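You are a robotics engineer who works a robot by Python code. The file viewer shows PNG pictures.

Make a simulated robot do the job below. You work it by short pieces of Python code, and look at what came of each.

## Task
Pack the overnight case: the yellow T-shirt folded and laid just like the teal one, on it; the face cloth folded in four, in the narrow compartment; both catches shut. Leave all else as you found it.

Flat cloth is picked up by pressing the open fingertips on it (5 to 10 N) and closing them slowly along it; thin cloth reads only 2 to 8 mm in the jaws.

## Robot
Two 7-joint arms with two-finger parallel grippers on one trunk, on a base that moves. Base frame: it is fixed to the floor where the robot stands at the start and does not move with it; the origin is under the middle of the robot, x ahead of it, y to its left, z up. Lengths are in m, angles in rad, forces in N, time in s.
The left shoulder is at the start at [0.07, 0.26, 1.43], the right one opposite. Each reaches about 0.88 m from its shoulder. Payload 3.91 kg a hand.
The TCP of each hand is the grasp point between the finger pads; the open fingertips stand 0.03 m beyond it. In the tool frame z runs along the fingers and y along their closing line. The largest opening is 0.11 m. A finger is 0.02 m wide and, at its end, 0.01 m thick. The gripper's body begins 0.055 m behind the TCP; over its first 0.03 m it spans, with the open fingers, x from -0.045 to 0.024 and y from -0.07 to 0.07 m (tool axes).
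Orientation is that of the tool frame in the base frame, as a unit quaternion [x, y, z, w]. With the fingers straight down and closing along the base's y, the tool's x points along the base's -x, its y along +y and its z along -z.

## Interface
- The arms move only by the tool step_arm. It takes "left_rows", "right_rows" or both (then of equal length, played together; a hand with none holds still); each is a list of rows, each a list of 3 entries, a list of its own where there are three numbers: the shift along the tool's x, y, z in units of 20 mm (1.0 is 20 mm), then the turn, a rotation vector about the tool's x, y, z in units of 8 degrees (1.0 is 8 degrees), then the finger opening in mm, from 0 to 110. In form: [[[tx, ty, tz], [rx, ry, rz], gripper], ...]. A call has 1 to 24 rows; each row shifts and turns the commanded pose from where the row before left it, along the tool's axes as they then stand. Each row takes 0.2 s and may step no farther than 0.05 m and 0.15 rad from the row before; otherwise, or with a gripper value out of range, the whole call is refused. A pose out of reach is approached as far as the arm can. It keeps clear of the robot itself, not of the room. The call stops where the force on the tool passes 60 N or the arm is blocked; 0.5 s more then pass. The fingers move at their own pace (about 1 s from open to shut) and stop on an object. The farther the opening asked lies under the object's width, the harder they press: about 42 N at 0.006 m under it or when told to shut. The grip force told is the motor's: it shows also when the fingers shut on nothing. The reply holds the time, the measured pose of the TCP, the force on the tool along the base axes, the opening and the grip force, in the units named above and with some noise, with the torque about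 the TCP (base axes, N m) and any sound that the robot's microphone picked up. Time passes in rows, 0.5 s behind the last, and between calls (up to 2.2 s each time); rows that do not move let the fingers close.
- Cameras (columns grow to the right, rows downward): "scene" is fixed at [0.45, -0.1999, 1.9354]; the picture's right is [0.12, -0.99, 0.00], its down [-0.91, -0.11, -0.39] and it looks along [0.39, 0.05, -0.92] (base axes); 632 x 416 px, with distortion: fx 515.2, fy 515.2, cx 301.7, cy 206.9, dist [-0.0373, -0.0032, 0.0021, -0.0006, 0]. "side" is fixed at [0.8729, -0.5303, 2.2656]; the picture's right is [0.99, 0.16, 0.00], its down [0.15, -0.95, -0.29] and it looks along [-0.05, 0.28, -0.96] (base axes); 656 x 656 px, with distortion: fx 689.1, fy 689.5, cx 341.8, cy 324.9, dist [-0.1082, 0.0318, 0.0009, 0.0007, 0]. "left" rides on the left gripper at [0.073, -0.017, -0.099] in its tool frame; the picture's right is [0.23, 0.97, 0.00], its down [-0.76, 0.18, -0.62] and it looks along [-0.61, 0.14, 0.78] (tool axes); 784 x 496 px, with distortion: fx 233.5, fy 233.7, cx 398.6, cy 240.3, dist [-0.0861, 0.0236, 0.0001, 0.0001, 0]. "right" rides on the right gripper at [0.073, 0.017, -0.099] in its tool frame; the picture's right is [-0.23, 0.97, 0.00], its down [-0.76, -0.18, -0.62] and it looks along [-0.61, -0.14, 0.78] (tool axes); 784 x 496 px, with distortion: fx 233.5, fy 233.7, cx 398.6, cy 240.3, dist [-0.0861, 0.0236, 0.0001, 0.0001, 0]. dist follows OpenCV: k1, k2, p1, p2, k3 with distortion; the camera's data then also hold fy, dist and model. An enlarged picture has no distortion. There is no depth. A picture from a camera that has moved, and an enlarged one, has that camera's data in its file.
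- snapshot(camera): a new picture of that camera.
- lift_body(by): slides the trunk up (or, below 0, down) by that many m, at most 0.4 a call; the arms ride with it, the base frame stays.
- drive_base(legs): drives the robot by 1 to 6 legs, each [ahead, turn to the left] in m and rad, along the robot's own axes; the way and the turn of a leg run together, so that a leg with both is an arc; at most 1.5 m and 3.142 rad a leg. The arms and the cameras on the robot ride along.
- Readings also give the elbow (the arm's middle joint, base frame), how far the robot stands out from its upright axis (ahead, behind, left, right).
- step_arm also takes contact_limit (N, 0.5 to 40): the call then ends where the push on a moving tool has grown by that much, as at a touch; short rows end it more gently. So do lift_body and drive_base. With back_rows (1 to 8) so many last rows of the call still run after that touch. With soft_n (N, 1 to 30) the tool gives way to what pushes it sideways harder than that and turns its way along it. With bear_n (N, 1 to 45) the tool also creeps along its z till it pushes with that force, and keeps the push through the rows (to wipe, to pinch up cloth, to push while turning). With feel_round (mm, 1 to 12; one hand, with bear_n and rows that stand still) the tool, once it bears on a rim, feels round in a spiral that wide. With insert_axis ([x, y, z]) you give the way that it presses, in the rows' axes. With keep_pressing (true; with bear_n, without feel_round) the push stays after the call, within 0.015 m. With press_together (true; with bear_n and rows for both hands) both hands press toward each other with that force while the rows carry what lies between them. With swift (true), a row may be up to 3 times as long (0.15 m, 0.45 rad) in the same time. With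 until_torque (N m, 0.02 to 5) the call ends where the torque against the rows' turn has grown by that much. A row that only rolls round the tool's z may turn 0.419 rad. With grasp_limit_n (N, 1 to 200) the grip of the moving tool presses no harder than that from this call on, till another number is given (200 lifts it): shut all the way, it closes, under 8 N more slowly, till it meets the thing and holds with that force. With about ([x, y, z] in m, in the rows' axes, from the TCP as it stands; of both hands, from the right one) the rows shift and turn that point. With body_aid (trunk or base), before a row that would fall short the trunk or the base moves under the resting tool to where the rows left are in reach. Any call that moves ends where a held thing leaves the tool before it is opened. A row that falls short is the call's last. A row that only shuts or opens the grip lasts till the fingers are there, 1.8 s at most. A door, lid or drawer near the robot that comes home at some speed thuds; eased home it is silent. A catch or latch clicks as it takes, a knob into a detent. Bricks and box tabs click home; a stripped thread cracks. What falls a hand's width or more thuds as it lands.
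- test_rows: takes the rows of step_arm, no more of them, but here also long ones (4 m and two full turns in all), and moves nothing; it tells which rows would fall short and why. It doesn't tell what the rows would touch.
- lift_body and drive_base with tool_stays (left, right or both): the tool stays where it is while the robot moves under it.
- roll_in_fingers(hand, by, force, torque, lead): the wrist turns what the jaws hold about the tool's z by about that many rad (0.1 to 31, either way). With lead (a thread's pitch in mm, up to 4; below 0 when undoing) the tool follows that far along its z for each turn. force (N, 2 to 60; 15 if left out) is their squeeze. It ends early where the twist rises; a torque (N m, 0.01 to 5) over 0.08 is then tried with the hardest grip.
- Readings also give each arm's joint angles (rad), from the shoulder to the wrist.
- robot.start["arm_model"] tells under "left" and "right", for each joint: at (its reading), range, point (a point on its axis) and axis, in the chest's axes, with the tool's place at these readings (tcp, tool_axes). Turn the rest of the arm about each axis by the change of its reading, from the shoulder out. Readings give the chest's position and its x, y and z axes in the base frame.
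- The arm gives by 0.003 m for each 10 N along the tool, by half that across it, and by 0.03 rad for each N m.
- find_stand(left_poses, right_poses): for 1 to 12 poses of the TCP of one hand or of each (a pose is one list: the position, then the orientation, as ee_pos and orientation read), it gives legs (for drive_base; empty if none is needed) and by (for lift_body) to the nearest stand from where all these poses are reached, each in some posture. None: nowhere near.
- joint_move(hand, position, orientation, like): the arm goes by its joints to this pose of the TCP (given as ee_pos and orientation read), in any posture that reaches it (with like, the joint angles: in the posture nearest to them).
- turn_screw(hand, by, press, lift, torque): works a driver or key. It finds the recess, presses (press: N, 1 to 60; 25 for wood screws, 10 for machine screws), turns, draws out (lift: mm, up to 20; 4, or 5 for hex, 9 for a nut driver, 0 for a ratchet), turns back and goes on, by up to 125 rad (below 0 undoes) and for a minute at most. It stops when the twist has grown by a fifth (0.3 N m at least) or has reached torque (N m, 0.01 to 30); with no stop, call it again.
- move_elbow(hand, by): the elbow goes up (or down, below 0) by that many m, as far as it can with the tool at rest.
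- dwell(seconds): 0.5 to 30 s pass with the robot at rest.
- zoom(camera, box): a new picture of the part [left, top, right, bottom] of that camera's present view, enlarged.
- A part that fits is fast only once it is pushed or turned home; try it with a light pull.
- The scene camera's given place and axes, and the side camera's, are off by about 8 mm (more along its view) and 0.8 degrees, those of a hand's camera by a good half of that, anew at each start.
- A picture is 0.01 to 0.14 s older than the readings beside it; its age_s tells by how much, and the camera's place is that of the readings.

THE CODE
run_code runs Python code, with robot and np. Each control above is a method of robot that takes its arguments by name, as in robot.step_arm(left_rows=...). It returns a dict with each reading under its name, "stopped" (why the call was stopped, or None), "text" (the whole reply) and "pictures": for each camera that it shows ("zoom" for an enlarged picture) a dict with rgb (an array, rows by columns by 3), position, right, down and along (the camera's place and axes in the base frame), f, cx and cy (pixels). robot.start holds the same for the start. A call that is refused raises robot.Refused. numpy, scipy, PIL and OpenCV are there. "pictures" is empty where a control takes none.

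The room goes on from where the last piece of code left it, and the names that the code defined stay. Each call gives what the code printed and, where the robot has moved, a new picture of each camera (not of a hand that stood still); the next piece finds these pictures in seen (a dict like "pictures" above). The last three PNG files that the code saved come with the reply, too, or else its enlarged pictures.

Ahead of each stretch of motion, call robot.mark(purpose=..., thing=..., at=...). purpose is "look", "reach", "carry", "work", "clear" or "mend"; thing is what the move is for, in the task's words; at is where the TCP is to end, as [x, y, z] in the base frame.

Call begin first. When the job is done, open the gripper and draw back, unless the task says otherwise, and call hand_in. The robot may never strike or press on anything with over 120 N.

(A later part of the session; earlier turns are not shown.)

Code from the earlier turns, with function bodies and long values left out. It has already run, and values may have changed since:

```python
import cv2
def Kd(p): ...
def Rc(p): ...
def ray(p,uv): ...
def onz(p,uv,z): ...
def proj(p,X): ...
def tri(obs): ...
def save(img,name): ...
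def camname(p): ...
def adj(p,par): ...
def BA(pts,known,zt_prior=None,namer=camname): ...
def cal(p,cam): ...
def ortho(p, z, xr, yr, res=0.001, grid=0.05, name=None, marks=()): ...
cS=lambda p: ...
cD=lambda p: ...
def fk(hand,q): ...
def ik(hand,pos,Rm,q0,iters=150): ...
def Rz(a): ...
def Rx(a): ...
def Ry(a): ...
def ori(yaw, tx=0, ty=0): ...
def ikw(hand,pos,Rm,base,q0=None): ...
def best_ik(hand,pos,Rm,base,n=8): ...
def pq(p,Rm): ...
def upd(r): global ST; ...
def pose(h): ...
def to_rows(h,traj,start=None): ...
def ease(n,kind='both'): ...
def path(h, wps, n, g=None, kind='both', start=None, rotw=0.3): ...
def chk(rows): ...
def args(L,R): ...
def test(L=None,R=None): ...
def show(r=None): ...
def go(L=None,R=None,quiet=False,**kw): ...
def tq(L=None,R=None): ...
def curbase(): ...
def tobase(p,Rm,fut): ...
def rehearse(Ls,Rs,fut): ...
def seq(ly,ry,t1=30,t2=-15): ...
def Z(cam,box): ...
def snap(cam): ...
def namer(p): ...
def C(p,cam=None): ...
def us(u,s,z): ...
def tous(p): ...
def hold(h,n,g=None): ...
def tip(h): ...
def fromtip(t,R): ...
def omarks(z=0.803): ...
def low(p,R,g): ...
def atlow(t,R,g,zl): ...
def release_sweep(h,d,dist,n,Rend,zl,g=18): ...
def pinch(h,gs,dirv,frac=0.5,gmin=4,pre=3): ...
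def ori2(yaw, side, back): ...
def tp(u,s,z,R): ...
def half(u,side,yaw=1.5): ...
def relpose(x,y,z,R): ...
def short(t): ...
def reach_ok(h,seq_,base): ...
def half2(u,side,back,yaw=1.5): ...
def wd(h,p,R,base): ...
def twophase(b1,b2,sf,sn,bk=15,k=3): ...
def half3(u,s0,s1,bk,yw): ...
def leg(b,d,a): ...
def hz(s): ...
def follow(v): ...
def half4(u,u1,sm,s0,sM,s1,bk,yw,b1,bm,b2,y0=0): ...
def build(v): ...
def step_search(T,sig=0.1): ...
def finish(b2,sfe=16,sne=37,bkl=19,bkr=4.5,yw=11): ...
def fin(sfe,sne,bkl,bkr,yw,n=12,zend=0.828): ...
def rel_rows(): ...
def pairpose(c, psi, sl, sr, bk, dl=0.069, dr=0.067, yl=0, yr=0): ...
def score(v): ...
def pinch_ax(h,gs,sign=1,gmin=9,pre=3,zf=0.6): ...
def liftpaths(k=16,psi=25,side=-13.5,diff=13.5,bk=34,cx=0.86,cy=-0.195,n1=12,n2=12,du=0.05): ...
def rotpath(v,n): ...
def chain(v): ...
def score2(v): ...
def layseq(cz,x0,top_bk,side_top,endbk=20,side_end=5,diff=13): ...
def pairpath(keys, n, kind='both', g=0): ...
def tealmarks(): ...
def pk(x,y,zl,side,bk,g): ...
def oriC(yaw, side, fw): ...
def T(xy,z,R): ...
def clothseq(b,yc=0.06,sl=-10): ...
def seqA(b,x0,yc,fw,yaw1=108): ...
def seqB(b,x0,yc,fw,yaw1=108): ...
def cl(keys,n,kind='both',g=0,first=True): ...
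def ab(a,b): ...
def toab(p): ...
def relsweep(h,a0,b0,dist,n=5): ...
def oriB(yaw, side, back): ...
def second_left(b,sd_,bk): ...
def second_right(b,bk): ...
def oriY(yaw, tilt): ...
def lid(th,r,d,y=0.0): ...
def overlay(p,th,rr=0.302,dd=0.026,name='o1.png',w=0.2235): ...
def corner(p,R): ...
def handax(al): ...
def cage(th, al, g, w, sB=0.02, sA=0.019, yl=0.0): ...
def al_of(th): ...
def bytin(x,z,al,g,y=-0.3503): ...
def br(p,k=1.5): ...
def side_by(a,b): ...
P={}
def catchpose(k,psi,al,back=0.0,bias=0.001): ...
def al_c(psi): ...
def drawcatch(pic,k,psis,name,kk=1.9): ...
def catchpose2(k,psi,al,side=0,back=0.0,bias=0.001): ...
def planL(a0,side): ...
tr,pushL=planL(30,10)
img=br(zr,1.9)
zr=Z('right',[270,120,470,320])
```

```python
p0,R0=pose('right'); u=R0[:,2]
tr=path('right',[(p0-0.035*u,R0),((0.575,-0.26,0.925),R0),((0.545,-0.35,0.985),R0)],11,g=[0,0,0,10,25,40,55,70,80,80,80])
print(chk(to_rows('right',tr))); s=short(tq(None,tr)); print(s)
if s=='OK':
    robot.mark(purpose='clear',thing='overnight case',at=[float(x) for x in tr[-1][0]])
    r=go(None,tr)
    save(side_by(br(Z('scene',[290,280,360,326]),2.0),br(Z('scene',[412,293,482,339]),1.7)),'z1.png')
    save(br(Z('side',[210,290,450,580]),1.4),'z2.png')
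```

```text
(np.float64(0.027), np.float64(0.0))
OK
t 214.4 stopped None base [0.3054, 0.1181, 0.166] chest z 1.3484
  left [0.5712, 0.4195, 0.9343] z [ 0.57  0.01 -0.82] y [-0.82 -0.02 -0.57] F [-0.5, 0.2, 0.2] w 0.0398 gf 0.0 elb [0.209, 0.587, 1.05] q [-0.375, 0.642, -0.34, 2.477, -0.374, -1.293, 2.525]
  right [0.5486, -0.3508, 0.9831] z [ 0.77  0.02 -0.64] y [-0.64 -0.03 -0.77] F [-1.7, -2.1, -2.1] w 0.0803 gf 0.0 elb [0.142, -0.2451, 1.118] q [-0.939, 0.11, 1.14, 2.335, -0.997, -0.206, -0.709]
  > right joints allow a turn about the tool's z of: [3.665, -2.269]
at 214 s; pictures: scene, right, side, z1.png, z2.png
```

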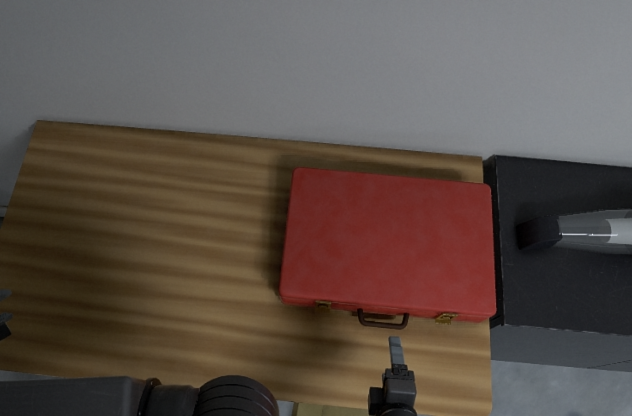

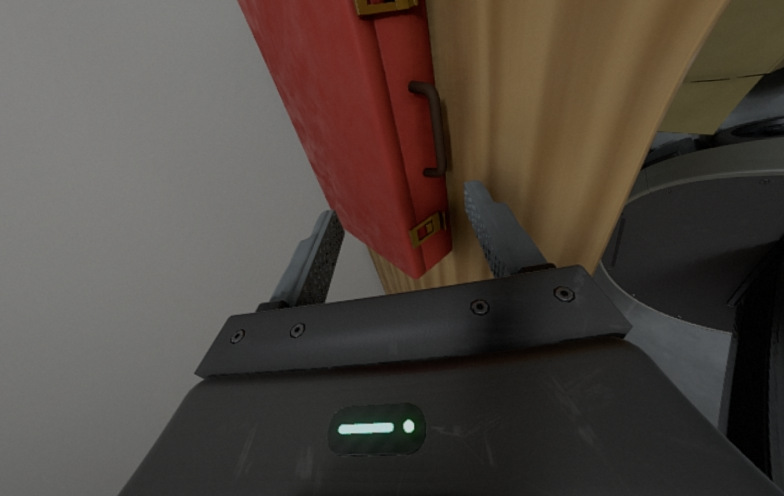

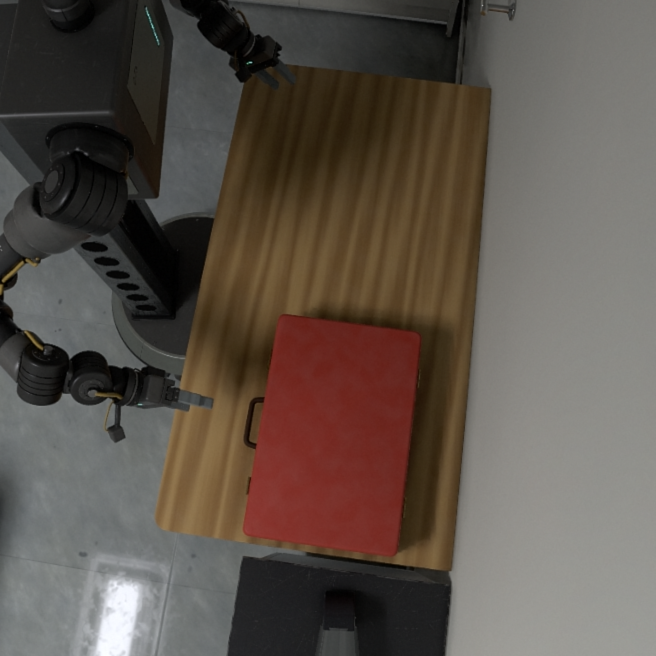

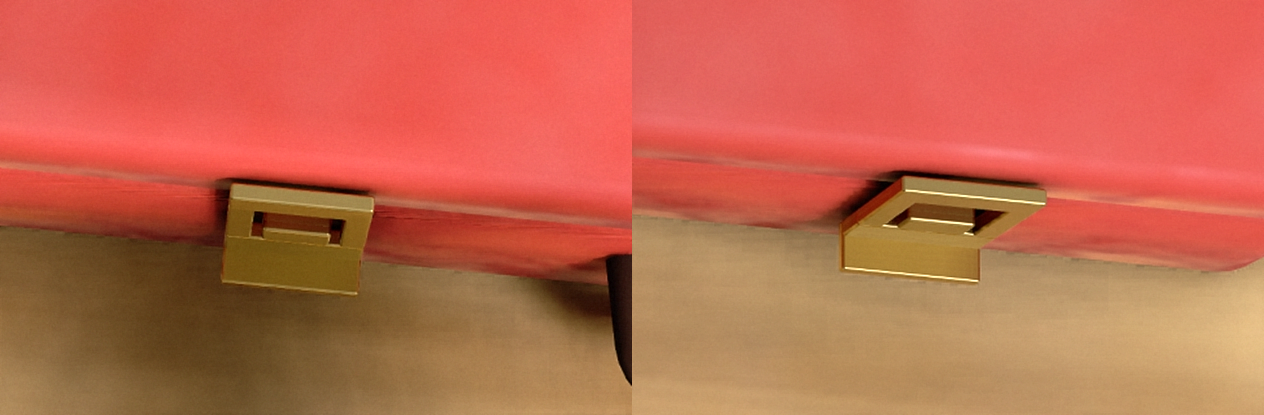

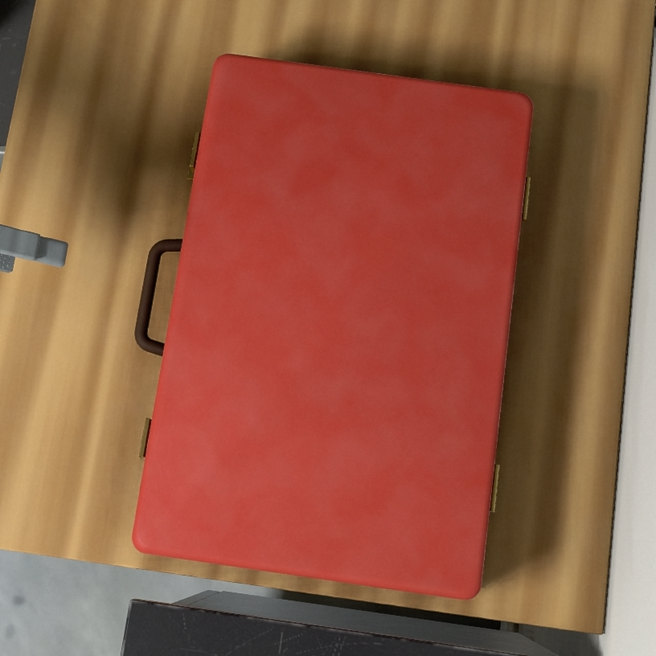

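Request:
hand_in()

```text
Handed in.
```

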